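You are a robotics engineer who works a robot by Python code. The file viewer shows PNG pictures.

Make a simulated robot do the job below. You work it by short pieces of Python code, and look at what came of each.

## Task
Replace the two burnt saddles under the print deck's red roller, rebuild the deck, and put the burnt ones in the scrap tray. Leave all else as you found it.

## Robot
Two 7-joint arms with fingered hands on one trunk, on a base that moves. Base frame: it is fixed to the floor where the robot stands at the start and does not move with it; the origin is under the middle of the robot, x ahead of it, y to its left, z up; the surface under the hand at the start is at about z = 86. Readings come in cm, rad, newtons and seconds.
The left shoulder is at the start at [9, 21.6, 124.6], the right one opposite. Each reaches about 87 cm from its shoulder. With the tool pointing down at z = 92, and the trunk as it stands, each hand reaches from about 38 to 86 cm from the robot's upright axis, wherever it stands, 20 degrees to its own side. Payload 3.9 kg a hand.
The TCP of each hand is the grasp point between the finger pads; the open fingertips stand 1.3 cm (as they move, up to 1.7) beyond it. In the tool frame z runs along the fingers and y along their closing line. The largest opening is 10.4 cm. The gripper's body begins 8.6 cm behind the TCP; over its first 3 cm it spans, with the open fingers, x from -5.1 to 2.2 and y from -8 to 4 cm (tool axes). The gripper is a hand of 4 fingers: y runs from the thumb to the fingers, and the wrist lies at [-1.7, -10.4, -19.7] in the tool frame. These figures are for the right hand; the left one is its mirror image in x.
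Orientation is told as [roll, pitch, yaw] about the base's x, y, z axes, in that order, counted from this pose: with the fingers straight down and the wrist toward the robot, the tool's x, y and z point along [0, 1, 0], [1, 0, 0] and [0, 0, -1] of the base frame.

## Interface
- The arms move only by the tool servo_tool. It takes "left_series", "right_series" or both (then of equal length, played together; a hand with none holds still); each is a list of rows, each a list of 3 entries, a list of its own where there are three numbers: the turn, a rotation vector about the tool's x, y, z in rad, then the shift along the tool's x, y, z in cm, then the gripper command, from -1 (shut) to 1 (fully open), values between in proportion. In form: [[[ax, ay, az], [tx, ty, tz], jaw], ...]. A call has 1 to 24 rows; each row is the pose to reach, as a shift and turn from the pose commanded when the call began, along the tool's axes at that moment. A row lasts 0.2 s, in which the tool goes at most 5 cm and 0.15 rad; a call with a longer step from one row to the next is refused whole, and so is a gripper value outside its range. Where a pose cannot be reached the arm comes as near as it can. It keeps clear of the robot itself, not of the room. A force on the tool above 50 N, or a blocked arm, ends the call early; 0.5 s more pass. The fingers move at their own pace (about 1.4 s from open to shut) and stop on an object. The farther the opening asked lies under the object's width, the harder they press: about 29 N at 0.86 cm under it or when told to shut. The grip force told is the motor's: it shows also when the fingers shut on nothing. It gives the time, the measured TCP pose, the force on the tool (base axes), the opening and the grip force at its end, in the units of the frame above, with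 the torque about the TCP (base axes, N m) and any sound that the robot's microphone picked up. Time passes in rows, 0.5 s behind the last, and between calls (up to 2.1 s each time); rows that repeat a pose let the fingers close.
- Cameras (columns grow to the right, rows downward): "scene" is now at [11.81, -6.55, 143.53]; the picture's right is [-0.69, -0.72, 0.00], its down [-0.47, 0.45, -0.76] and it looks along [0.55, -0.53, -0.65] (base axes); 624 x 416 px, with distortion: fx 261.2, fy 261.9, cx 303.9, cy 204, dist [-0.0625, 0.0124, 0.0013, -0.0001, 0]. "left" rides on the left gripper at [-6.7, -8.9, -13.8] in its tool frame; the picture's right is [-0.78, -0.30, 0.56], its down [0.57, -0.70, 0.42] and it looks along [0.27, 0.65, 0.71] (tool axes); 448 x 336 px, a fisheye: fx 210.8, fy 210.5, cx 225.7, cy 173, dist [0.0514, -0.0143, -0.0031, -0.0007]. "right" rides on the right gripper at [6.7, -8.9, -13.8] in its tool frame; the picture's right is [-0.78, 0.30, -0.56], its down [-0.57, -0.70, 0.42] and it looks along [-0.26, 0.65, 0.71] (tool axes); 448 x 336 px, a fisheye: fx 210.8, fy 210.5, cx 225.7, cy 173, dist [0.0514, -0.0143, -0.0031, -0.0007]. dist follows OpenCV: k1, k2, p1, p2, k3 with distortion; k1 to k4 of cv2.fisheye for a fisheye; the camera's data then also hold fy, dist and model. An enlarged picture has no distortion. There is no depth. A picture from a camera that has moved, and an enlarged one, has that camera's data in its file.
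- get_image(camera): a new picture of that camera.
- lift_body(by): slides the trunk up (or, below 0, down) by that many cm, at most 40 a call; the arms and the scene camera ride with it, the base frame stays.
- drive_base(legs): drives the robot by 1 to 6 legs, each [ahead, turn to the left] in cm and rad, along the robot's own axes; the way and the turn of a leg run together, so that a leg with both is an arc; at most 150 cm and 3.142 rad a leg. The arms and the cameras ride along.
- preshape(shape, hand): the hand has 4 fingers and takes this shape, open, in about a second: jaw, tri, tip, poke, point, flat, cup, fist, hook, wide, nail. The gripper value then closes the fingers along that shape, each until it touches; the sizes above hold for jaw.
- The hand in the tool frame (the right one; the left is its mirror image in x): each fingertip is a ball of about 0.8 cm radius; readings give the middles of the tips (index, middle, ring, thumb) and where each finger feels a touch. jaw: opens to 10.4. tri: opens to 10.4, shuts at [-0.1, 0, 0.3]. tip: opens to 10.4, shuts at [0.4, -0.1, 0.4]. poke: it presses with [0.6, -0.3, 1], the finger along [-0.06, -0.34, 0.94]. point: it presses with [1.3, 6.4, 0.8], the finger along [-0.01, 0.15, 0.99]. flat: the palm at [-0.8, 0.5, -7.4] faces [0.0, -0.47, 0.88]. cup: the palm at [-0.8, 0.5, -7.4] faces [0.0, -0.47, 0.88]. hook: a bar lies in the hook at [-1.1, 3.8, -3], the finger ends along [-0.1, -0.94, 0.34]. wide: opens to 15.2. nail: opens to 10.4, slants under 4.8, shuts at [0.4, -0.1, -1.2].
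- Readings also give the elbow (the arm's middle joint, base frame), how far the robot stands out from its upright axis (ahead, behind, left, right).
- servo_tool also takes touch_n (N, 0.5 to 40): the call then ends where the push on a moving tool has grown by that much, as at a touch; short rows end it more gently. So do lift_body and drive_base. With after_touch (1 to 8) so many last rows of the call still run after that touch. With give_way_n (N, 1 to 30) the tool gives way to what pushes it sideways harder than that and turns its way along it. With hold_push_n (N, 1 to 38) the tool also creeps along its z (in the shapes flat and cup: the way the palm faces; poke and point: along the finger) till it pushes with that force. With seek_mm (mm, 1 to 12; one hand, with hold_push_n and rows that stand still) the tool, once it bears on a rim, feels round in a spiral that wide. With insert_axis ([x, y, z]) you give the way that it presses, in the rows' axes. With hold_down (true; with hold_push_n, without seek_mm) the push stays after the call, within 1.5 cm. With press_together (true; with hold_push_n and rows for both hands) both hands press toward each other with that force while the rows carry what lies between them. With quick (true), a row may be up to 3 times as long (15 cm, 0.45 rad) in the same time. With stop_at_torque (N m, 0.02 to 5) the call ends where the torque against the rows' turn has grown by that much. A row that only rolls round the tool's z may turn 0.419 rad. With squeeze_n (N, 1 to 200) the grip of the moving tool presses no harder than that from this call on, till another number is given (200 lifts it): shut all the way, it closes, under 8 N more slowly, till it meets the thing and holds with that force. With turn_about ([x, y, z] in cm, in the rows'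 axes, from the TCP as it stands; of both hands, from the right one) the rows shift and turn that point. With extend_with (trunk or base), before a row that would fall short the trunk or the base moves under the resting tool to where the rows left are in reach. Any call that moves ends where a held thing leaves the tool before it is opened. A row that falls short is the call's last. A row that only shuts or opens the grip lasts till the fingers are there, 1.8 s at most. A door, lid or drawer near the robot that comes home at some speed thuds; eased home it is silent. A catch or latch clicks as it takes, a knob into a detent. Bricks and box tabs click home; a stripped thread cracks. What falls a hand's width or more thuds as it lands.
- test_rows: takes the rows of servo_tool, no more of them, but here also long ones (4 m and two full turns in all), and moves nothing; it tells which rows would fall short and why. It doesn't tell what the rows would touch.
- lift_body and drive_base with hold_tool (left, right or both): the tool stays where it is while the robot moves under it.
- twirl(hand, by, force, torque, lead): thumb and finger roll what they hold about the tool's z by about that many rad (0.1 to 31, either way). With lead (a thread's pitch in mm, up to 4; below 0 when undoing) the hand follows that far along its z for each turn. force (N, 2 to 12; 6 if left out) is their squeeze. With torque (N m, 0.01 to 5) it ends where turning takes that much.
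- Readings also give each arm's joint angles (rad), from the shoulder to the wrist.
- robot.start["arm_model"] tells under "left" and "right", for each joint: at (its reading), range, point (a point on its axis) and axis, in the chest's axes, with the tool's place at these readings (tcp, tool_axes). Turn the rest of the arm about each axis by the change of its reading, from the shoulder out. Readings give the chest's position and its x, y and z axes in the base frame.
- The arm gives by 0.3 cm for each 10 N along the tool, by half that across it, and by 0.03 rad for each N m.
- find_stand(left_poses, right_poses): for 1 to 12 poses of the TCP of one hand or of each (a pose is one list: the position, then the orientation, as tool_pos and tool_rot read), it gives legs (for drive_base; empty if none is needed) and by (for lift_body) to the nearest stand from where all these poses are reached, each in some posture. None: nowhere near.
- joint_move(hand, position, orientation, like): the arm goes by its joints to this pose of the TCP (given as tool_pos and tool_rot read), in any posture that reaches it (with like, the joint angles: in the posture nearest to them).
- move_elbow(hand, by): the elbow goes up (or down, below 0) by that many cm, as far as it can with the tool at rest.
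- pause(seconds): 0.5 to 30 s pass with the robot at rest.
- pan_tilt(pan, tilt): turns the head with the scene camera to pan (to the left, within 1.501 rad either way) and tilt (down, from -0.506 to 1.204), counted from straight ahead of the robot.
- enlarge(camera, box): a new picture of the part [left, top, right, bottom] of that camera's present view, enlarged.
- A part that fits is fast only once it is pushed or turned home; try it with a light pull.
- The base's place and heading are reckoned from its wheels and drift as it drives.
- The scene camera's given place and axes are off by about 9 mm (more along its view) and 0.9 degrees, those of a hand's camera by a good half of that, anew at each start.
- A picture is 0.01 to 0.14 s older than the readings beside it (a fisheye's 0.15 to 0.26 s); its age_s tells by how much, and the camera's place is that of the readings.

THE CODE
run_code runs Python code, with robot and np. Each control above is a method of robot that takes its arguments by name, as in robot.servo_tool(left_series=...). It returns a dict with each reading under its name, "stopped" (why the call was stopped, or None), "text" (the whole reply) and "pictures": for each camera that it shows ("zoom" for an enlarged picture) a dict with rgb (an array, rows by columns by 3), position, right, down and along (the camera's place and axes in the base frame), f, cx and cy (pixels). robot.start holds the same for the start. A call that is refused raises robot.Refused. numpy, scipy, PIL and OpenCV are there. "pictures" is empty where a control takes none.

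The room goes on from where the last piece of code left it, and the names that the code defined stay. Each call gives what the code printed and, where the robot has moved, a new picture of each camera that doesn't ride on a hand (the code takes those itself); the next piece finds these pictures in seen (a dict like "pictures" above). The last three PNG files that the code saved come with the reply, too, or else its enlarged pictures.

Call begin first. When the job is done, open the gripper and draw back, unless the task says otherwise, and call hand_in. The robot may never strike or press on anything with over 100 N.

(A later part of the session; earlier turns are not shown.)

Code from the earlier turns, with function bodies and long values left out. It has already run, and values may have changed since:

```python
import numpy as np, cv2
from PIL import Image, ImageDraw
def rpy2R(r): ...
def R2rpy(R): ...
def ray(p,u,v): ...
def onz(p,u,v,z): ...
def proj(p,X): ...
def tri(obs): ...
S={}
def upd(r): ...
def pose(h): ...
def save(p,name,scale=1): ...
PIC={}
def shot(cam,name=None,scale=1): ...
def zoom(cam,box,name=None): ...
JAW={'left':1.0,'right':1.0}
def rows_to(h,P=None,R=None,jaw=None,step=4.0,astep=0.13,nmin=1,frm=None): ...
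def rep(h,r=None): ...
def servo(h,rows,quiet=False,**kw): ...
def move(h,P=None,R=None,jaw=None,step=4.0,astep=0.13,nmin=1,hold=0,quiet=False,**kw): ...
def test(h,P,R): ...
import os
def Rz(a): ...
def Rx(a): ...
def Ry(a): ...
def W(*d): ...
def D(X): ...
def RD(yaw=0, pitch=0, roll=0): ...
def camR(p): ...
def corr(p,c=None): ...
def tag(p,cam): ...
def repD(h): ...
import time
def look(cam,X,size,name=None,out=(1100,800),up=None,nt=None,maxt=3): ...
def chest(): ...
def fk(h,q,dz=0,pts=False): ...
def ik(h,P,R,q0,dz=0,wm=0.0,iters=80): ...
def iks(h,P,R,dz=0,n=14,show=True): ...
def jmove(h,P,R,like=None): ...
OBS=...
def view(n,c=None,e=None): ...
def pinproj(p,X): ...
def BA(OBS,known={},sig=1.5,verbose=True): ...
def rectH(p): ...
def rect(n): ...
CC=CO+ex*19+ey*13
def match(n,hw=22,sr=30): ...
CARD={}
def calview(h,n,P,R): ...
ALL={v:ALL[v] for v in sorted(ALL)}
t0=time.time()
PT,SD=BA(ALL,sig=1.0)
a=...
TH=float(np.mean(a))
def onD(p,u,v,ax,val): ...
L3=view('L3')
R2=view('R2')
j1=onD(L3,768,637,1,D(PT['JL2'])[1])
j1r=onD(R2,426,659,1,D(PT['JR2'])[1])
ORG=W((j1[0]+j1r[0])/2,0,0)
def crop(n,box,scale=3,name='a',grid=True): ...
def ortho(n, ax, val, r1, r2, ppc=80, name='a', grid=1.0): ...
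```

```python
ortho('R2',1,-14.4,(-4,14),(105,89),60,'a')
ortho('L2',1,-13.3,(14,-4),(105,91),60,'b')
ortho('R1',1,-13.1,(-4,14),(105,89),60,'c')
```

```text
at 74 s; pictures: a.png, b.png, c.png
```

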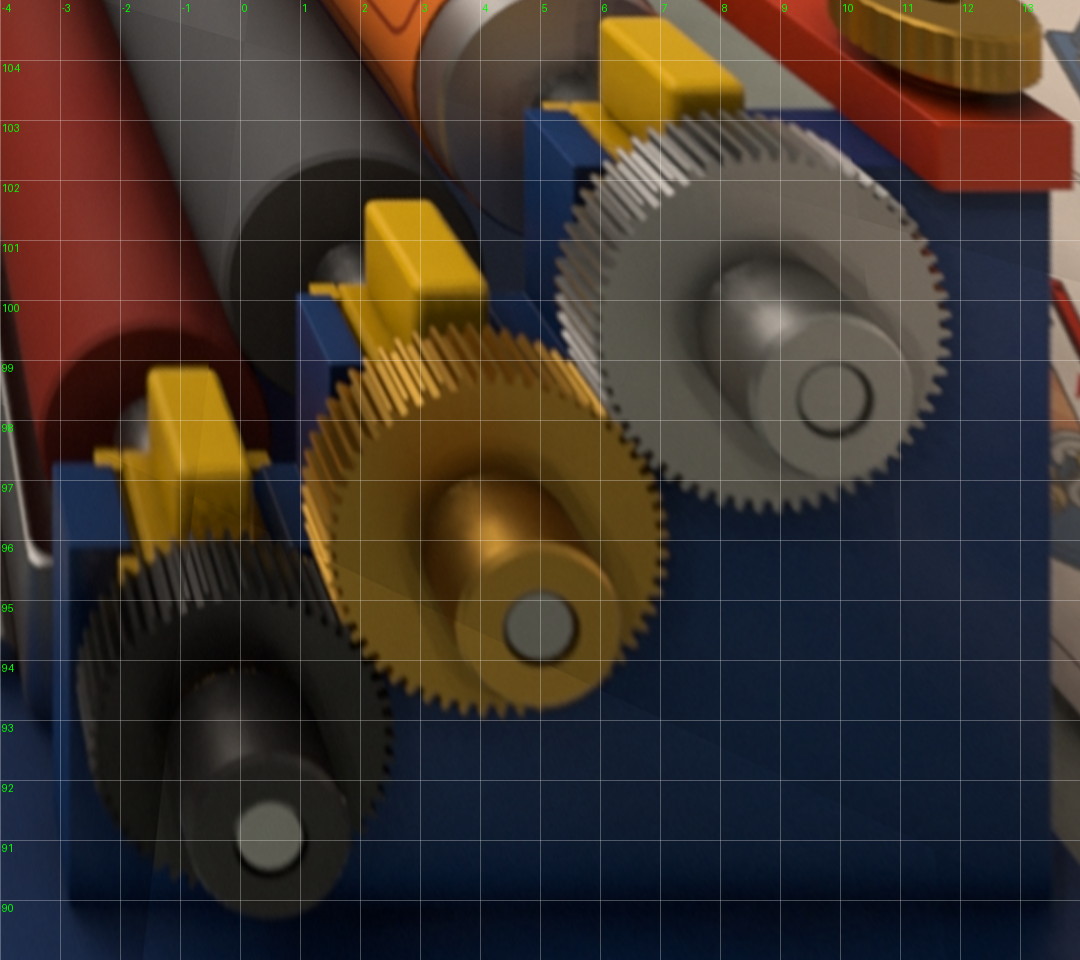

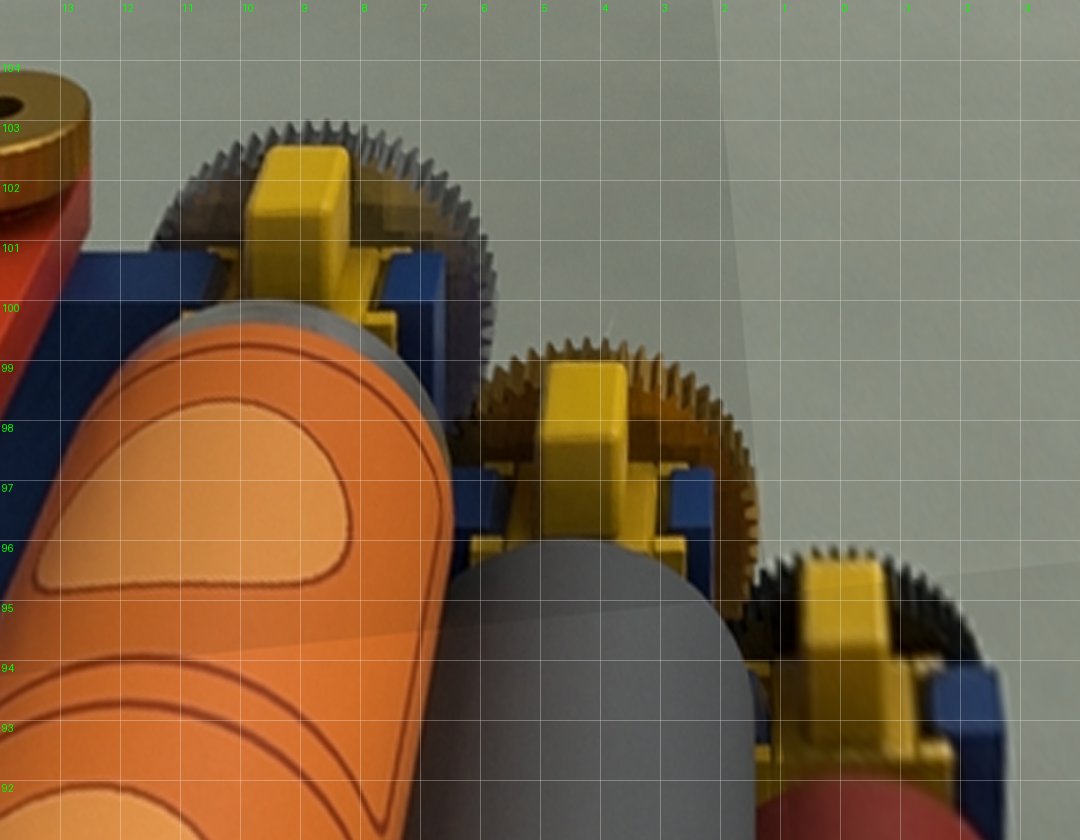

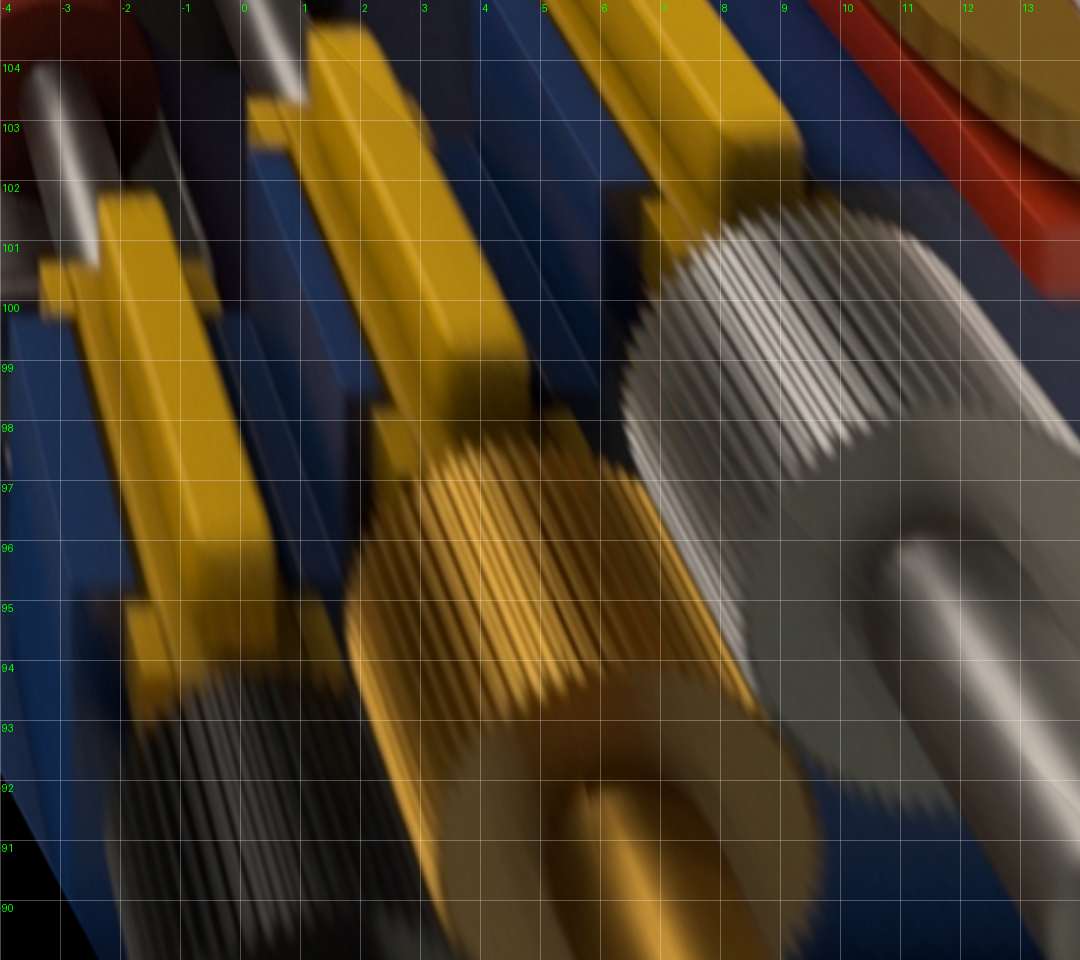

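```python
print(D(pose('right')[0]),D(pose('left')[0]))
Pq=W(-14,-12,112)
iks('right',Pq,RD(np.pi/2)); print(test('right',Pq,RD(np.pi/2)))
move('right',Pq,RD(np.pi/2)); repD('right')
r=upd(robot.preshape(shape='tip',hand='right')); print(S['right_fingertips'],S['right_grip_width'])
for j in (0.5,0,-0.3,-0.45,-0.6,-0.75,-1,-0.55):
    servo('right',[[[0,0,0],[0,0,0],j]]*3,quiet=True); print(j,S['right_grip_width'],S['right_grip_force'],S['right_fingertips'])
upd(robot.pan_tilt(pan=-0.5,tilt=0.6))
look('scene',W(-14,-12,117),30,'a')
look('left',W(-14,-12,117),36,'b',maxt=2)
```

```text
[ -8.27 -37.77 111.94] [ -0.35  40.43 115.85]
   [ 0.74  2.   -0.84  1.91 -0.56  1.29  1.64] margin 0.56 elbow [-45.36 -32.16 133.29]
   [ 0.06  1.48  0.37  2.12  2.24 -1.57 -0.85] margin 0.39 elbow [-43.55 -34.21 120.55]
   [ 2.36  0.    2.34  1.83 -1.82 -1.87 -2.63] margin 0.14 elbow [-25.35   7.81 141.07]
every row is in reach
right fingertips at the last pose, as now bent (base frame): [[24.0, -55.0, 111.6], [26.2, -55.5, 111.5], [28.5, -56.1, 111.9], [22.1, -66.8, 111.8]]
right t 77.2 pos [23.61, -60.95, 111.86] rot [-0.003, 0.003, 1.318] F [0.5, -0.6, 0.2] w 10.37 gf 0.0 stop None
right D [-14.01 -11.89 111.86] joints [-0.119, 1.705, 0.436, 2.091, 2.388, -1.414, -0.984] elbow [-45.05 -34.26 126.96]
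[[1.2, 5.79, 0.33], [-1.07, -0.3, -4.14], [-3.01, -0.68, -5.12], [0.0, -6.01, 0.18]] 9.82
0.5 7.84 0.0 [[1.19, 4.55, 0.4], [-1.11, -0.32, -4.64], [-2.94, -0.73, -5.32], [0.03, -4.72, 0.28]]
0 5.13 0.0 [[1.05, 3.3, 0.42], [-1.15, -0.31, -4.5], [-2.94, -0.73, -5.32], [0.0, -3.41, 0.26]]
-0.3 3.55 0.0 [[0.91, 2.51, 0.37], [-1.17, -0.36, -4.63], [-2.94, -0.73, -5.32], [-0.02, -2.62, 0.27]]
-0.45 3.11 0.0 [[0.94, 2.1, 0.36], [-1.09, -0.29, -4.56], [-2.94, -0.73, -5.32], [0.0, -2.24, 0.16]]
-0.6 2.15 0.1 [[0.8, 1.76, 0.36], [-1.06, -0.36, -4.65], [-2.94, -0.73, -5.32], [0.0, -1.84, 0.2]]
-0.75 1.29 0.0 [[0.73, 1.32, 0.37], [-1.06, -0.36, -4.65], [-2.94, -0.73, -5.32], [0.03, -1.39, 0.39]]
-1 0.01 29.0 [[0.58, -1.01, -0.21], [-1.13, -0.07, -5.0], [-3.08, -0.71, -5.99], [-0.41, 0.54, -0.18]]
-0.55 2.38 0.0 [[0.76, 1.86, 0.37], [-1.08, -0.31, -4.6], [-2.99, -0.67, -5.37], [0.01, -2.06, 0.38]]
a cam at [-41.6   12.76 144.12] dist 45.9 tiles 2 px/cm 30
b cam at [-12.97  36.15 127.82] dist 49.4 tiles 2 px/cm 3
at 90 s; pictures: scene, a.png, b.png
```

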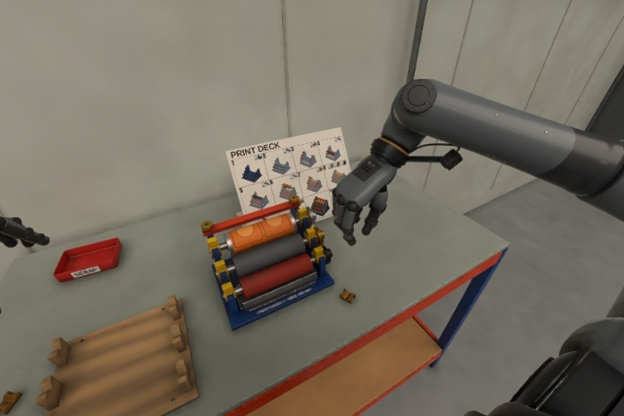

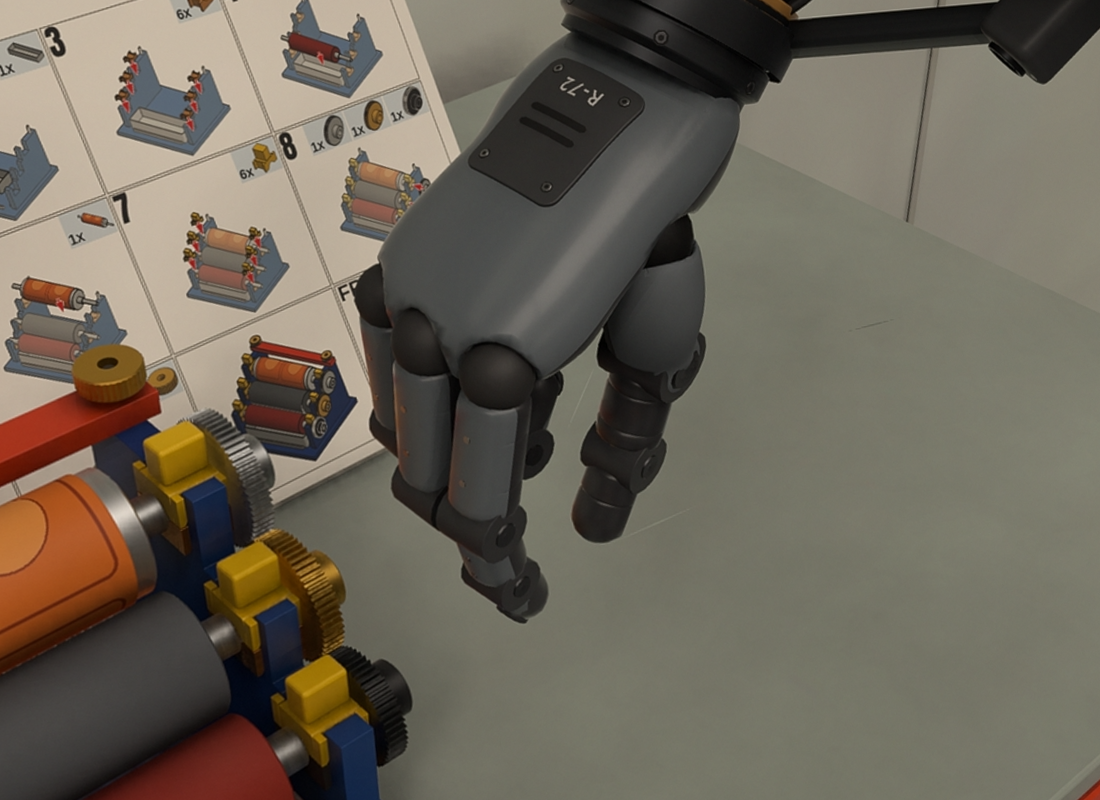

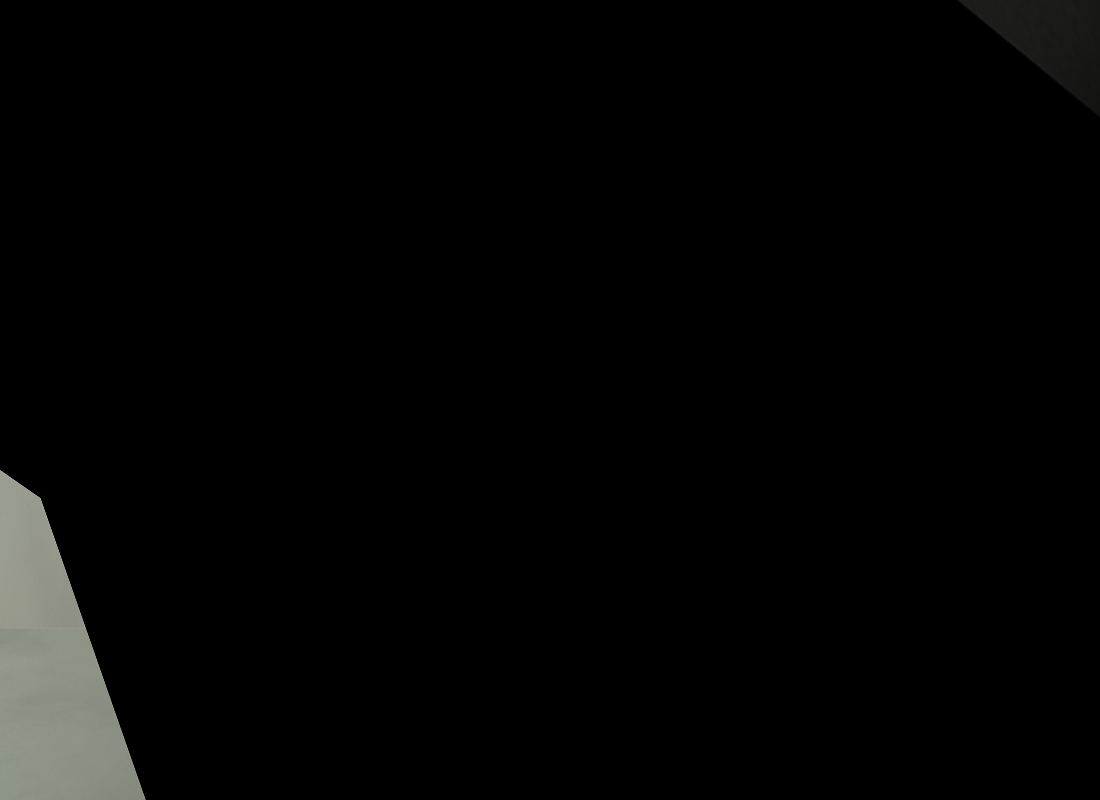

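```python
cam=PIC['a']['position']; Pq=W(-12,-8,122)
x=cam-Pq; x/=np.linalg.norm(x)
z0=np.array([0,0,-1.]); z0-=x*(z0@x); z0/=np.linalg.norm(z0); y0=np.cross(z0,x)
for a in np.arange(0,2.4,0.4):
    z=z0*np.cos(a)+y0*np.sin(a); R=np.stack([x,np.cross(z,x),z],1)
    q,ep,er,mg=ik('right',Pq,R,S['right_joint angles'],wm=0.3); print(round(a,1),q,round(ep,2),round(mg,2))
```

```text
0.0 [-0.49  2.08  0.78  1.74  2.84 -1.37 -0.4 ] 0.07 0.02
0.4 [ 0.15  1.1   0.57  2.11  2.16 -1.47  0.11] 0.0 0.41
0.8 [-0.01  0.73  0.73  2.32  1.99 -1.28  0.1 ] 0.0 0.19
1.2 [-0.15  0.38  0.73  2.49  1.89 -1.03 -0.02] 0.0 0.02
1.6 [-0.35  0.15  0.58  2.49  2.02 -0.69 -0.36] 3.98 0.02
2.0 [-0.41 -0.14  0.41  2.49  2.35 -0.59 -0.92] 2.21 0.02
at 90 s; pictures: none, as the robot has not moved
```

```python
a=0.5; z=z0*np.cos(a)+y0*np.sin(a); R=np.stack([x,np.cross(z,x),z],1)
print(test('right',Pq,R))
move('right',Pq,R); repD('right')
def toolortho(q,h,xval,yr,zr,ppc=60,name=None):
    Sq=q['S']; P=np.array(Sq[h+'_tool_pos']); R=rpy2R(Sq[h+'_tool_rot'])
    w=int(abs(yr[1]-yr[0])*ppc); hh=int(abs(zr[1]-zr[0])*ppc)
    K=np.array([[q['f'],0,q['cx']],[0,q['f'],q['cy']],[0,0,1.]]); Rm=np.stack([q['right'],q['down'],q['along']])
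    Hh=K@Rm@np.stack([R[:,1]*np.sign(yr[1]-yr[0])/ppc,R[:,2]/ppc,P+R@[xval,yr[0],zr[0]]-q['position']],1)
    im=Image.fromarray(cv2.warpPerspective(q['rgb'],Hh,(w,hh),flags=cv2.INTER_CUBIC|cv2.WARP_INVERSE_MAP)); im=im.point(lambda v:255*(v/255)**0.6); dr=ImageDraw.Draw(im,'RGBA')
    for g in range(int(min(yr)),int(max(yr))+1):
        xx=abs(g-yr[0])*ppc; dr.line([xx,0,xx,hh],fill=(255,255,255,70)); dr.text((xx+2,2),'%g'%g,fill=(0,255,0,255))
    for g in range(int(zr[0]),int(zr[1])+1):
        yy=(g-zr[0])*ppc; dr.line([0,yy,w,yy],fill=(255,255,255,70)); dr.text((2,yy+2),'%g'%g,fill=(0,255,0,255))
    for t in Sq[h+'_fingertips']:
        cx=abs(t[1]-yr[0])*ppc; cy=(t[2]-zr[0])*ppc; dr.ellipse([cx-.8*ppc,cy-.8*ppc,cx+.8*ppc,cy+.8*ppc],outline=(255,0,0,255))
    im.save(name+'.png')
def lookhand(h,name):
    P,R=pose(h); q=look('scene',P-R[:,2]*3.5,20,None,up=-R[:,2],nt=1); toolortho(q,h,0.4,(8,-8),(-9,3),name=name); print(S[h+'_fingertips'],S[h+'_grip_width'])
lookhand('right','a')
upd(robot.preshape(shape='jaw',hand='right')); servo('right',[[[0,0,0],[0,0,0],0.2]]*3,quiet=True); lookhand('right','b')
upd(robot.preshape(shape='nail',hand='right')); servo('right',[[[0,0,0],[0,0,0],-0.55]]*3,quiet=True); lookhand('right','c')
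```

```text
every row is in reach
right fingertips at the last pose, as now bent (base frame): [[27.7, -56.3, 122.9], [26.6, -61.6, 124.8], [27.3, -63.5, 124.3], [24.9, -58.3, 121.0]]
right t 92.3 pos [26.68, -57.72, 122.05] rot [0.606, -0.417, 0.424] F [0.2, 0.5, -0.2] w 2.41 gf 0.1 stop None
right D [-11.87  -7.98 122.05] joints [-0.332, 1.475, 0.785, 2.077, 2.552, -1.094, -0.185] elbow [-48.83 -34.47 120.36]
[[0.76, 1.86, 0.37], [-1.08, -0.31, -4.6], [-2.99, -0.67, -5.37], [-0.1, -2.12, 0.25]] 2.41
[[1.04, 3.91, 0.36], [-1.09, 3.88, 0.39], [-3.35, 4.02, 0.14], [-0.04, -4.05, 0.29]] 6.43
[[0.91, 1.76, -1.25], [-1.1, -0.44, -4.54], [-3.0, -0.66, -5.42], [0.1, -1.99, -1.31]] 2.33
at 98 s; pictures: scene, a.png, b.png, c.png
```

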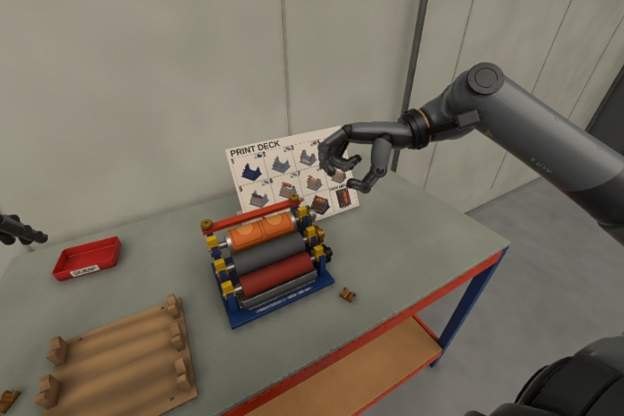

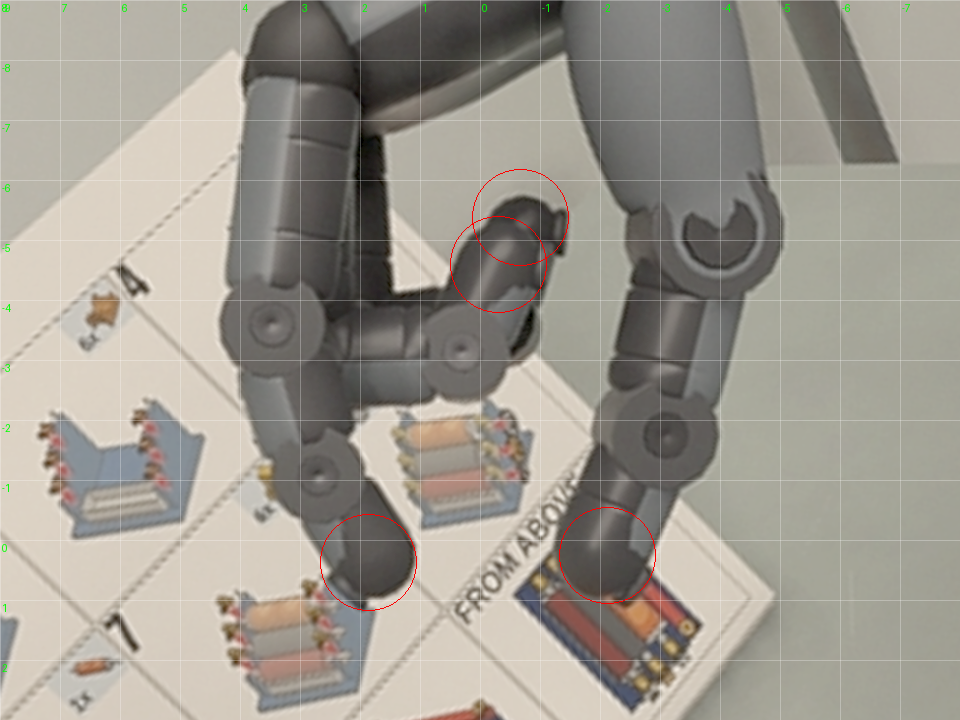

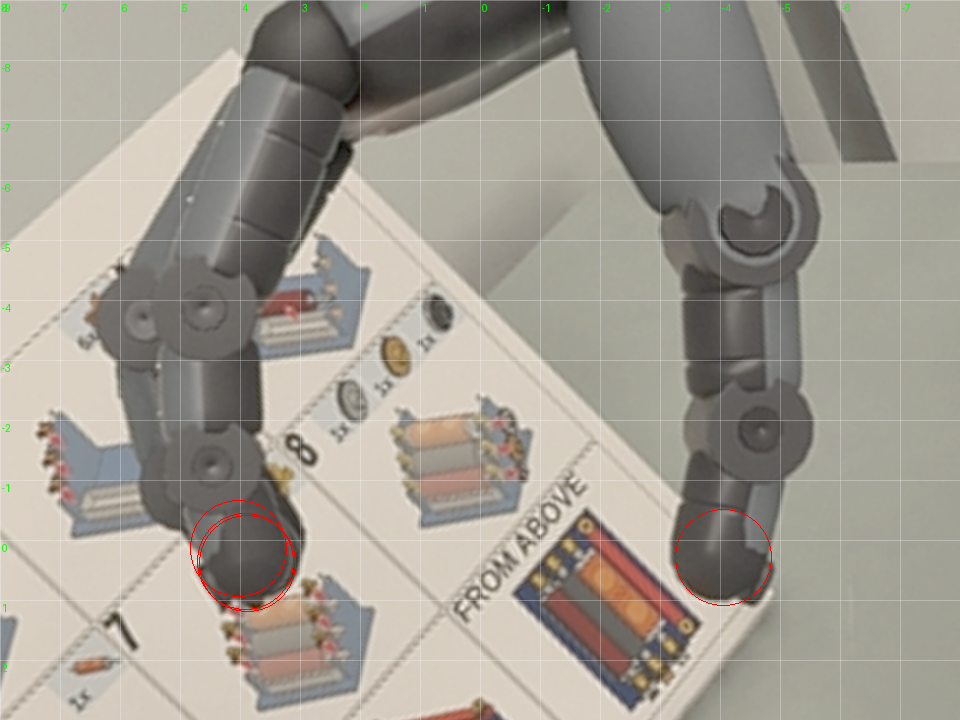

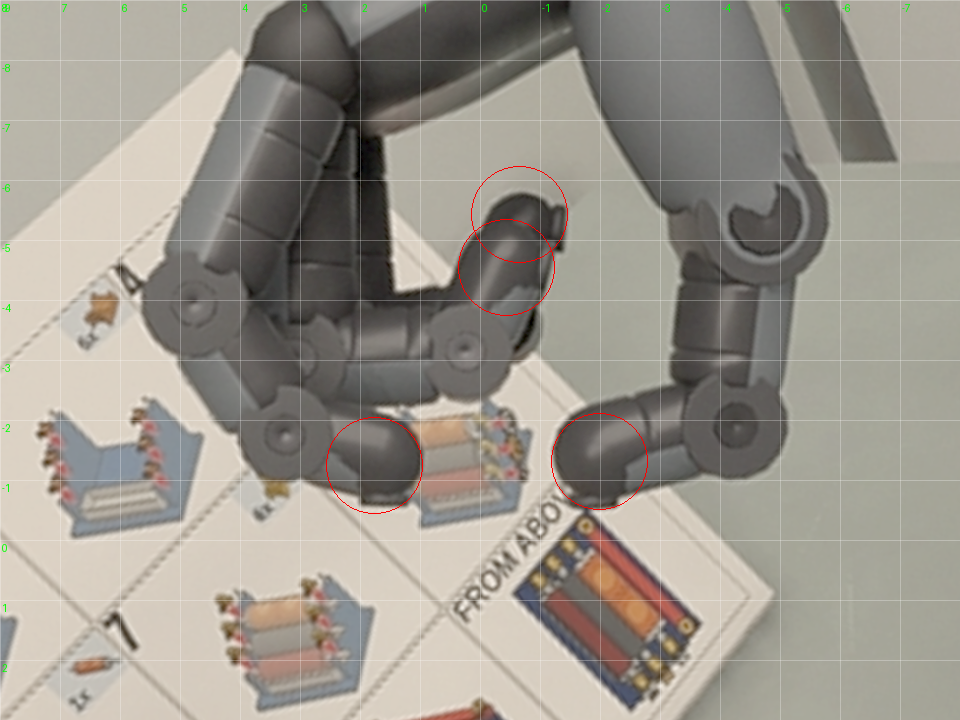

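```python
upd(robot.preshape(shape='tip',hand='right')); JAW['right']=0.0
sR=onD(view('S1'),1012,722,2,87.2); print(sR)
move('right',W(-8,-24,104),RD(0.9,-0.1)); repD('right')
move('right',W(sR[0]+4,sR[1]-6,93),RD(0.9,-0.1)); repD('right')
look('right',W(sR),9,'SR1')
look('scene',W(sR),14,'SR2',nt=1)
upd(robot.pan_tilt(pan=0.15,tilt=0.85)); upd(robot.pause(seconds=0.5))
look('scene',W(-4,38,89),46,'K1')
```

```text
[-10.66 -14.53  87.2 ]
right t 101.1 pos [26.23, -74.16, 104.12] rot [-0.074, -0.063, 0.653] F [0.2, -0.6, -1.0] w 5.27 gf 0.0 stop None
right D [ -8.12 -24.   104.12] joints [-0.499, 1.494, 0.581, 2.005, 1.974, -1.075, -0.728] elbow [-50.18 -34.45 121.37]
right t 102.2 pos [28.6, -71.18, 92.91] rot [-0.079, -0.059, 0.635] F [0.0, 0.5, -0.1] w 5.21 gf 0.1 stop None
right D [ -6.58 -20.51  92.91] joints [-0.298, 1.581, 0.059, 2.03, 1.873, -0.724, -0.716] elbow [-47.11 -34.29 121.72]
SR1 cam at [-18.83 -22.66 105.52] dist 21.6 tiles 2 px/cm 66
SR2 cam at [-41.57  12.74 143.72] dist 70.0 tiles 1 px/cm 27
K1 cam at [-42.25  18.68 141.47] dist 67.7 tiles 3 px/cm 26
at 104 s; pictures: scene, SR1.png, SR2.png, K1.png
```

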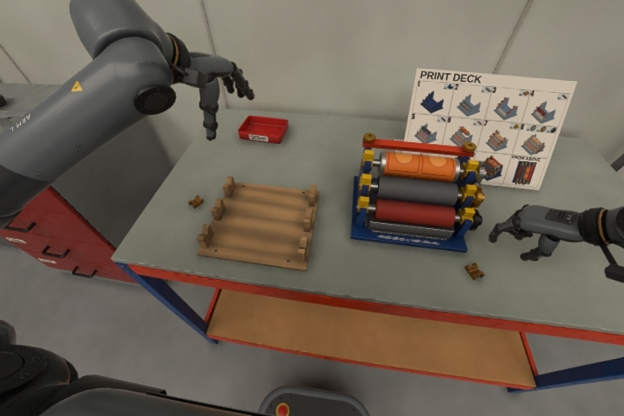

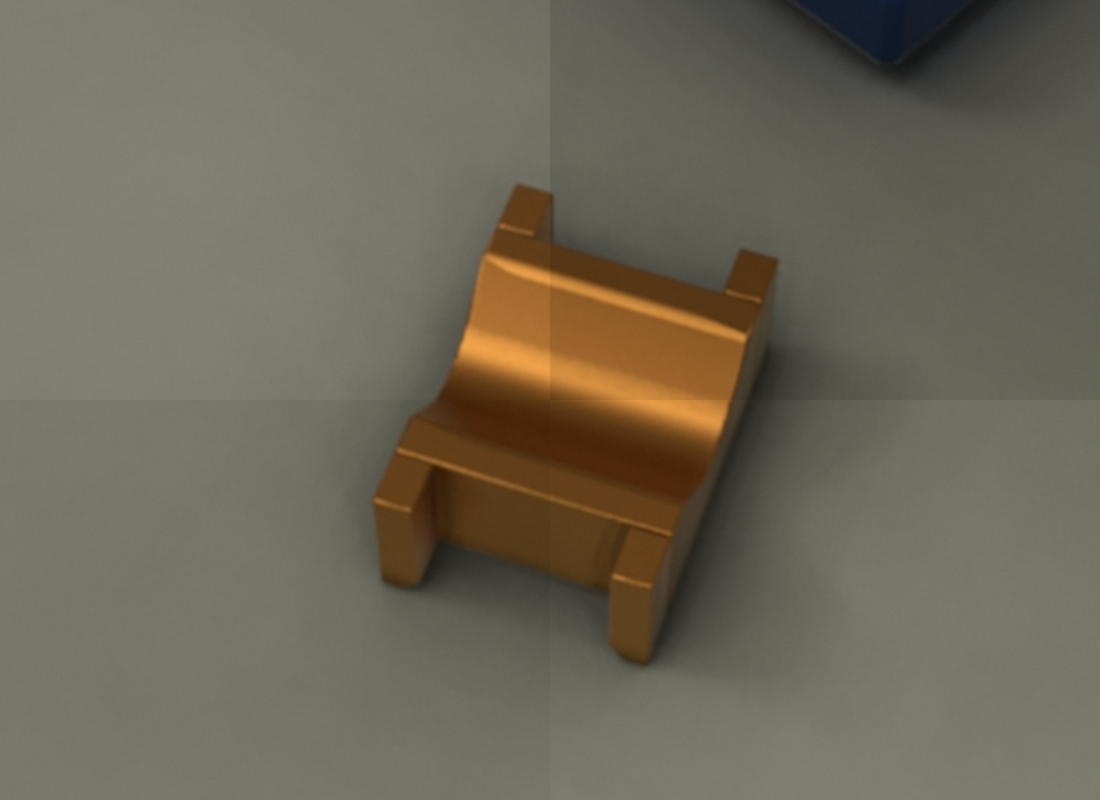

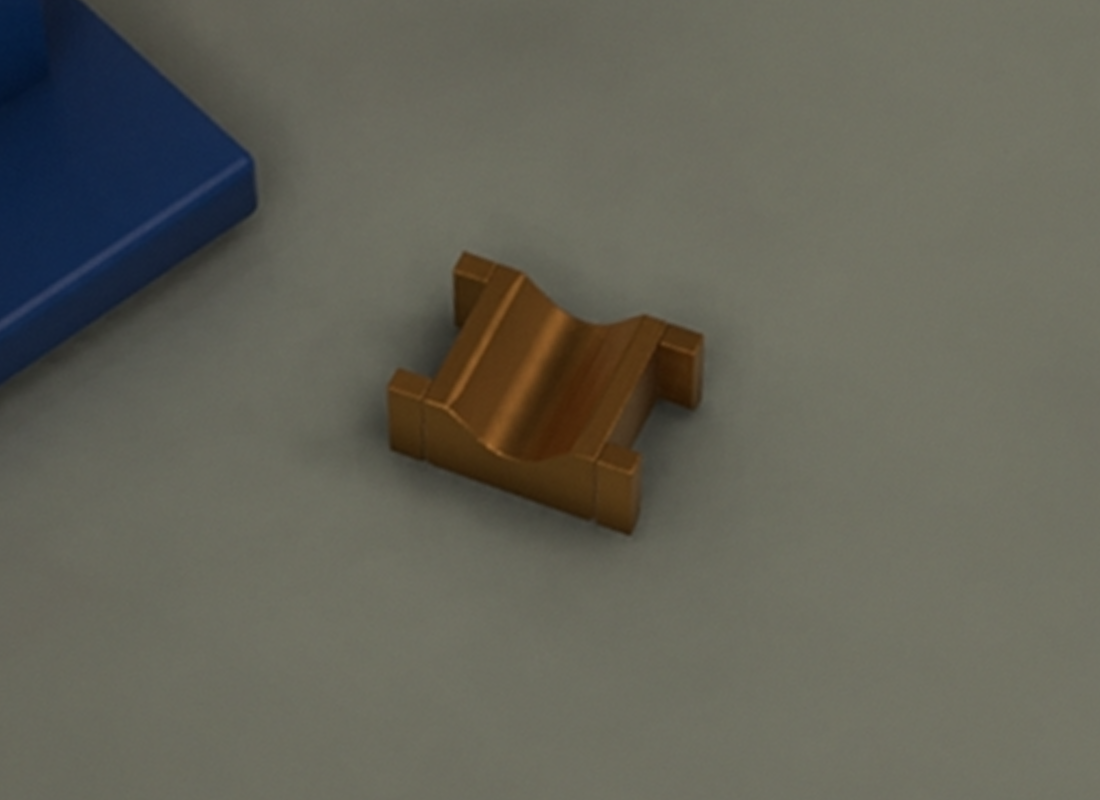

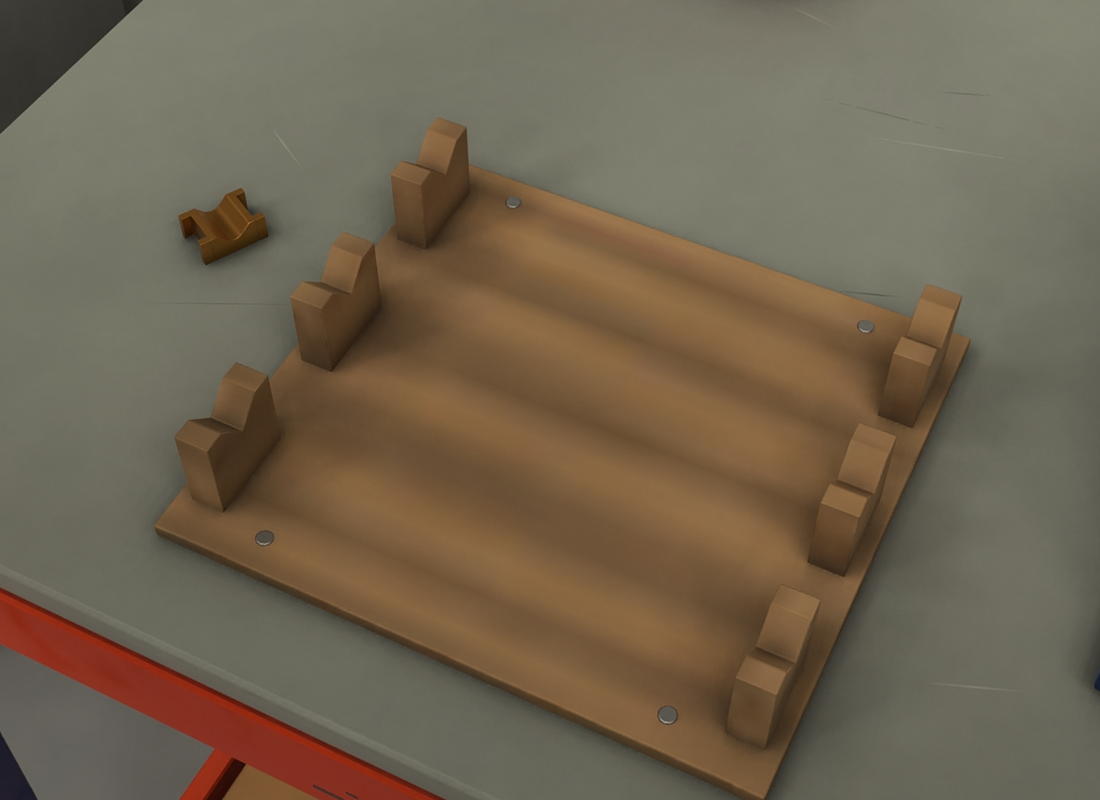

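```python
def tipsD(h):
    P,R=pose(h); return D(P+np.array(S[h+'_fingertips'])@R.T)
move('left',W(-8,44,108),RD(0.0,0.0)); repD('left')
look('left',W(-4,38,89),44,'K2')
move('right',W(-8,-26,93),RD(0,0),jaw=-0.5,quiet=True)
move('right',W(-8,-26,89),RD(0,0),quiet=True)
r=move('right',W(-8,-26,86.5),RD(0,0),step=0.15,touch_n=2.0)
print(r['text']); print(tipsD('right'))
move('right',W(-8,-26,93),RD(0,0),quiet=True)
```

```text
left t 105.3 pos [43.58, -8.59, 108.04] rot [-0.003, -0.002, -0.261] F [0.6, -0.4, -0.6] w 10.37 gf 0.0 stop None
left D [ -8.03  43.83 108.04] joints [0.178, 1.372, -0.028, 2.482, 1.045, -1.421, 0.93] elbow [-43.98  67.46 116.85]
K2 cam at [-16.45  37.38 122.05] dist 35.3 tiles 3 px/cm 18
right t 111.0 pos [25.98, -76.14, 87.43] rot [-0.002, 0.002, -0.259] F [0.3, 0.7, 1.7] w 2.48 gf 0.1 stop stopped in row 13 (right hand): the force on the tool changed by as much as was asked; the commanded pose now lies on the row's line, as far along as the tool got
   | right_touch: [[1.24, 2.0, 1.35], -, -, -]
t: 111.0
left_tool_pos: [43.56, -8.6, 108.07]
left_tool_rot: [-0.001, -0.002, -0.262]
left_ft_force: [-0.9, 0.5, 0.4]
left_wrist_torque: [0.01, 0.0, -0.01]
left_grip_width: 10.37
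left_grip_force: 0.0
left_shape: jaw
left_fingertips: [[-1.18, 5.9, 0.34], [1.09, 6.01, 0.41], [3.52, 6.05, 0.01], [0.04, -5.97, 0.17]]
left_joint angles: [0.168, 1.368, -0.04, 2.482, 1.026, -1.408, 0.93]
left_elbow: [14.62, 23.16, 116.87]
right_tool_pos: [25.98, -76.14, 87.43]
right_tool_rot: [-0.002, 0.002, -0.259]
right_ft_force: [0.3, 0.7, 1.7]
right_wrist_torque: [0.01, -0.01, 0.01]
right_grip_width: 2.48
right_grip_force: 0.1
right_shape: tip
right_fingertips: [[0.95, 2.05, 0.38], [-1.08, -0.41, -4.48], [-3.0, -0.66, -5.42], [0.01, -2.13, 0.26]]
right_touch: [[1.24, 2.0, 1.35], -, -, -]
right_joint angles: [-0.466, 1.475, -0.087, 2.087, 0.754, -0.611, 0.78]
right_elbow: [-17.35, -73.37, 119.07]
right joints allow a turn about the tool's z of: [2.269, -0.349]
trunk travel left (down, up): [-67.5, 26.5]
robot x, y, heading: [-9.17, -22.67, -0.235]
stands out: [55.9, 24.4, 57.8, 57.8]
chest position: [-9.23, -22.81, 122.31]
chest axes: [[0.9733, -0.2295, 0.0], [0.2295, 0.9733, 0.0], [0.0, 0.0, 1.0]]
head pan, tilt: [0.15, 0.848]
stopped in row 13 (right hand): the force on the tool changed by as much as was asked; the commanded pose now lies on the row's line, as far along as the tool got
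[[ -5.8  -25.03  87.04]
 [ -8.26 -27.04  91.91]
 [ -8.51 -28.96  92.86]
 [ -9.99 -25.96  87.17]]
at 112 s; pictures: scene, K2.png
```

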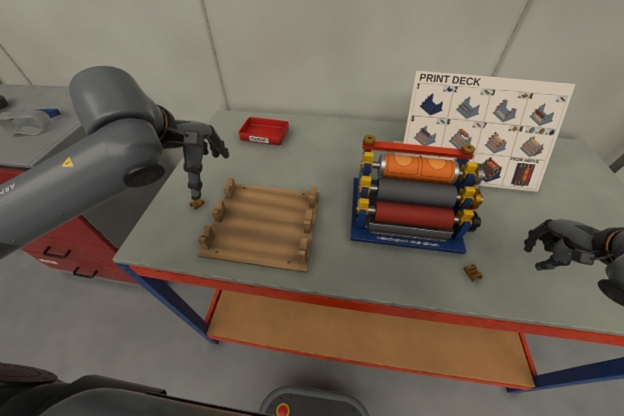

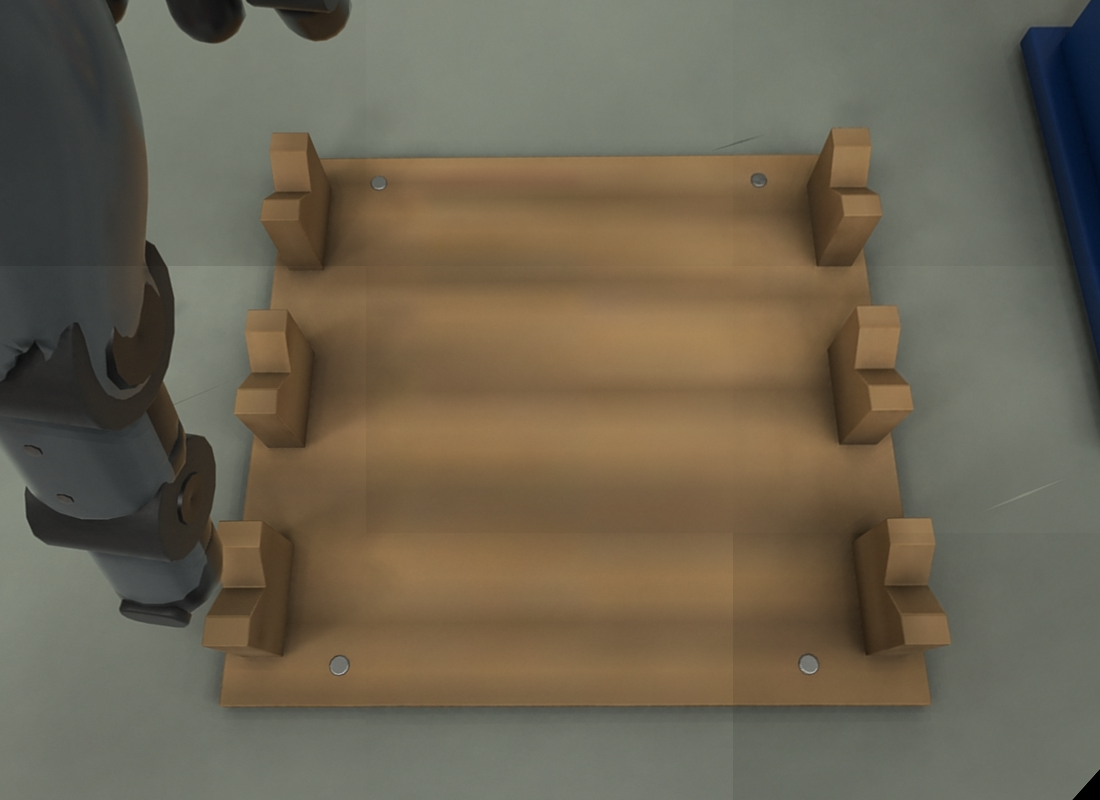

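```python
ZT=86.3
K1,K2=view('K1'),view('K2')
for n,a,b in [('sBL',(513,202),(378,183)),('sBR',(865,326),(759,180)),('sFL',(264,538),(339,665)),('sFR',(667,714),(808,663)),
 ('LB back l',(438,118),(272,133)),('LB back r',(466,126),(309,132)),('LF front l',(175,437),(202,646)),('LF front r',(207,449),(247,646)),
 ('RB back l',(927,285),(832,128)),('RB back r',(962,294),(869,128)),('RF front l',(734,680),(904,644)),('RF front r',(776,695),(951,644)),
 ('LM back l',(343,233),(249,310)),('LM back r',(374,242),(288,310)),('LM front l',(290,296),(235,413)),('LM front r',(321,307),(277,413)),('V',(241,432),(265,588))]:
    X,e=tri([(K1,*a),(K2,*b)]); print(n,D(X),e)
for n,a,b in [('c1',(517,185),(389,381)),('c2',(779,259),(464,252)),('c3',(374,501),(635,469)),('c4',(654,585),(703,335))]:
    X,e=tri([(view('SR1'),*a),(view('SR2'),*b)]); print(n,D(X),e)
ortho('K2',2,91.3,(53,22),(9,-17),36,'a')
```

```text
sBL [ 8.2  46.24 86.34] [0.06, 0.06]
sBR [ 8.1  28.12 86.46] [0.08, 0.08]
sFL [-13.96  46.2   86.41] [0.07, 0.07]
sFR [-13.91  28.08  86.51] [0.05, 0.05]
LB back l [ 8.11 50.11 90.27] [0.03, 0.03]
LB back r [ 7.69 48.31 90.82] [0.0, 0.0]
LF front l [-13.61  49.97  90.6 ] [0.08, 0.08]
LF front r [-13.63  48.36  90.77] [0.06, 0.06]
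RB back l [ 7.9  25.84 90.48] [0.06, 0.06]
RB back r [ 7.78 24.32 90.69] [0.11, 0.11]
RF front l [-13.6   25.8   90.46] [0.0, 0.0]
RF front r [-13.6   24.24  90.61] [0.02, 0.02]
LM back l [-0.52 50.09 90.29] [0.01, 0.01]
LM back r [-0.72 48.36 90.68] [0.03, 0.03]
LM front l [-5.02 49.99 90.54] [0.02, 0.02]
LM front r [-5.12 48.31 90.76] [0.0, 0.0]
V [-11.43  48.48  89.28] [0.05, 0.05]
c1 [ -9.42 -12.98  87.62] [0.09, 0.09]
c2 [ -8.44 -15.06  87.59] [0.06, 0.06]
c3 [-12.45 -14.4   87.65] [0.04, 0.04]
c4 [-11.44 -16.46  87.63] [0.03, 0.03]
at 112 s; pictures: a.png
```

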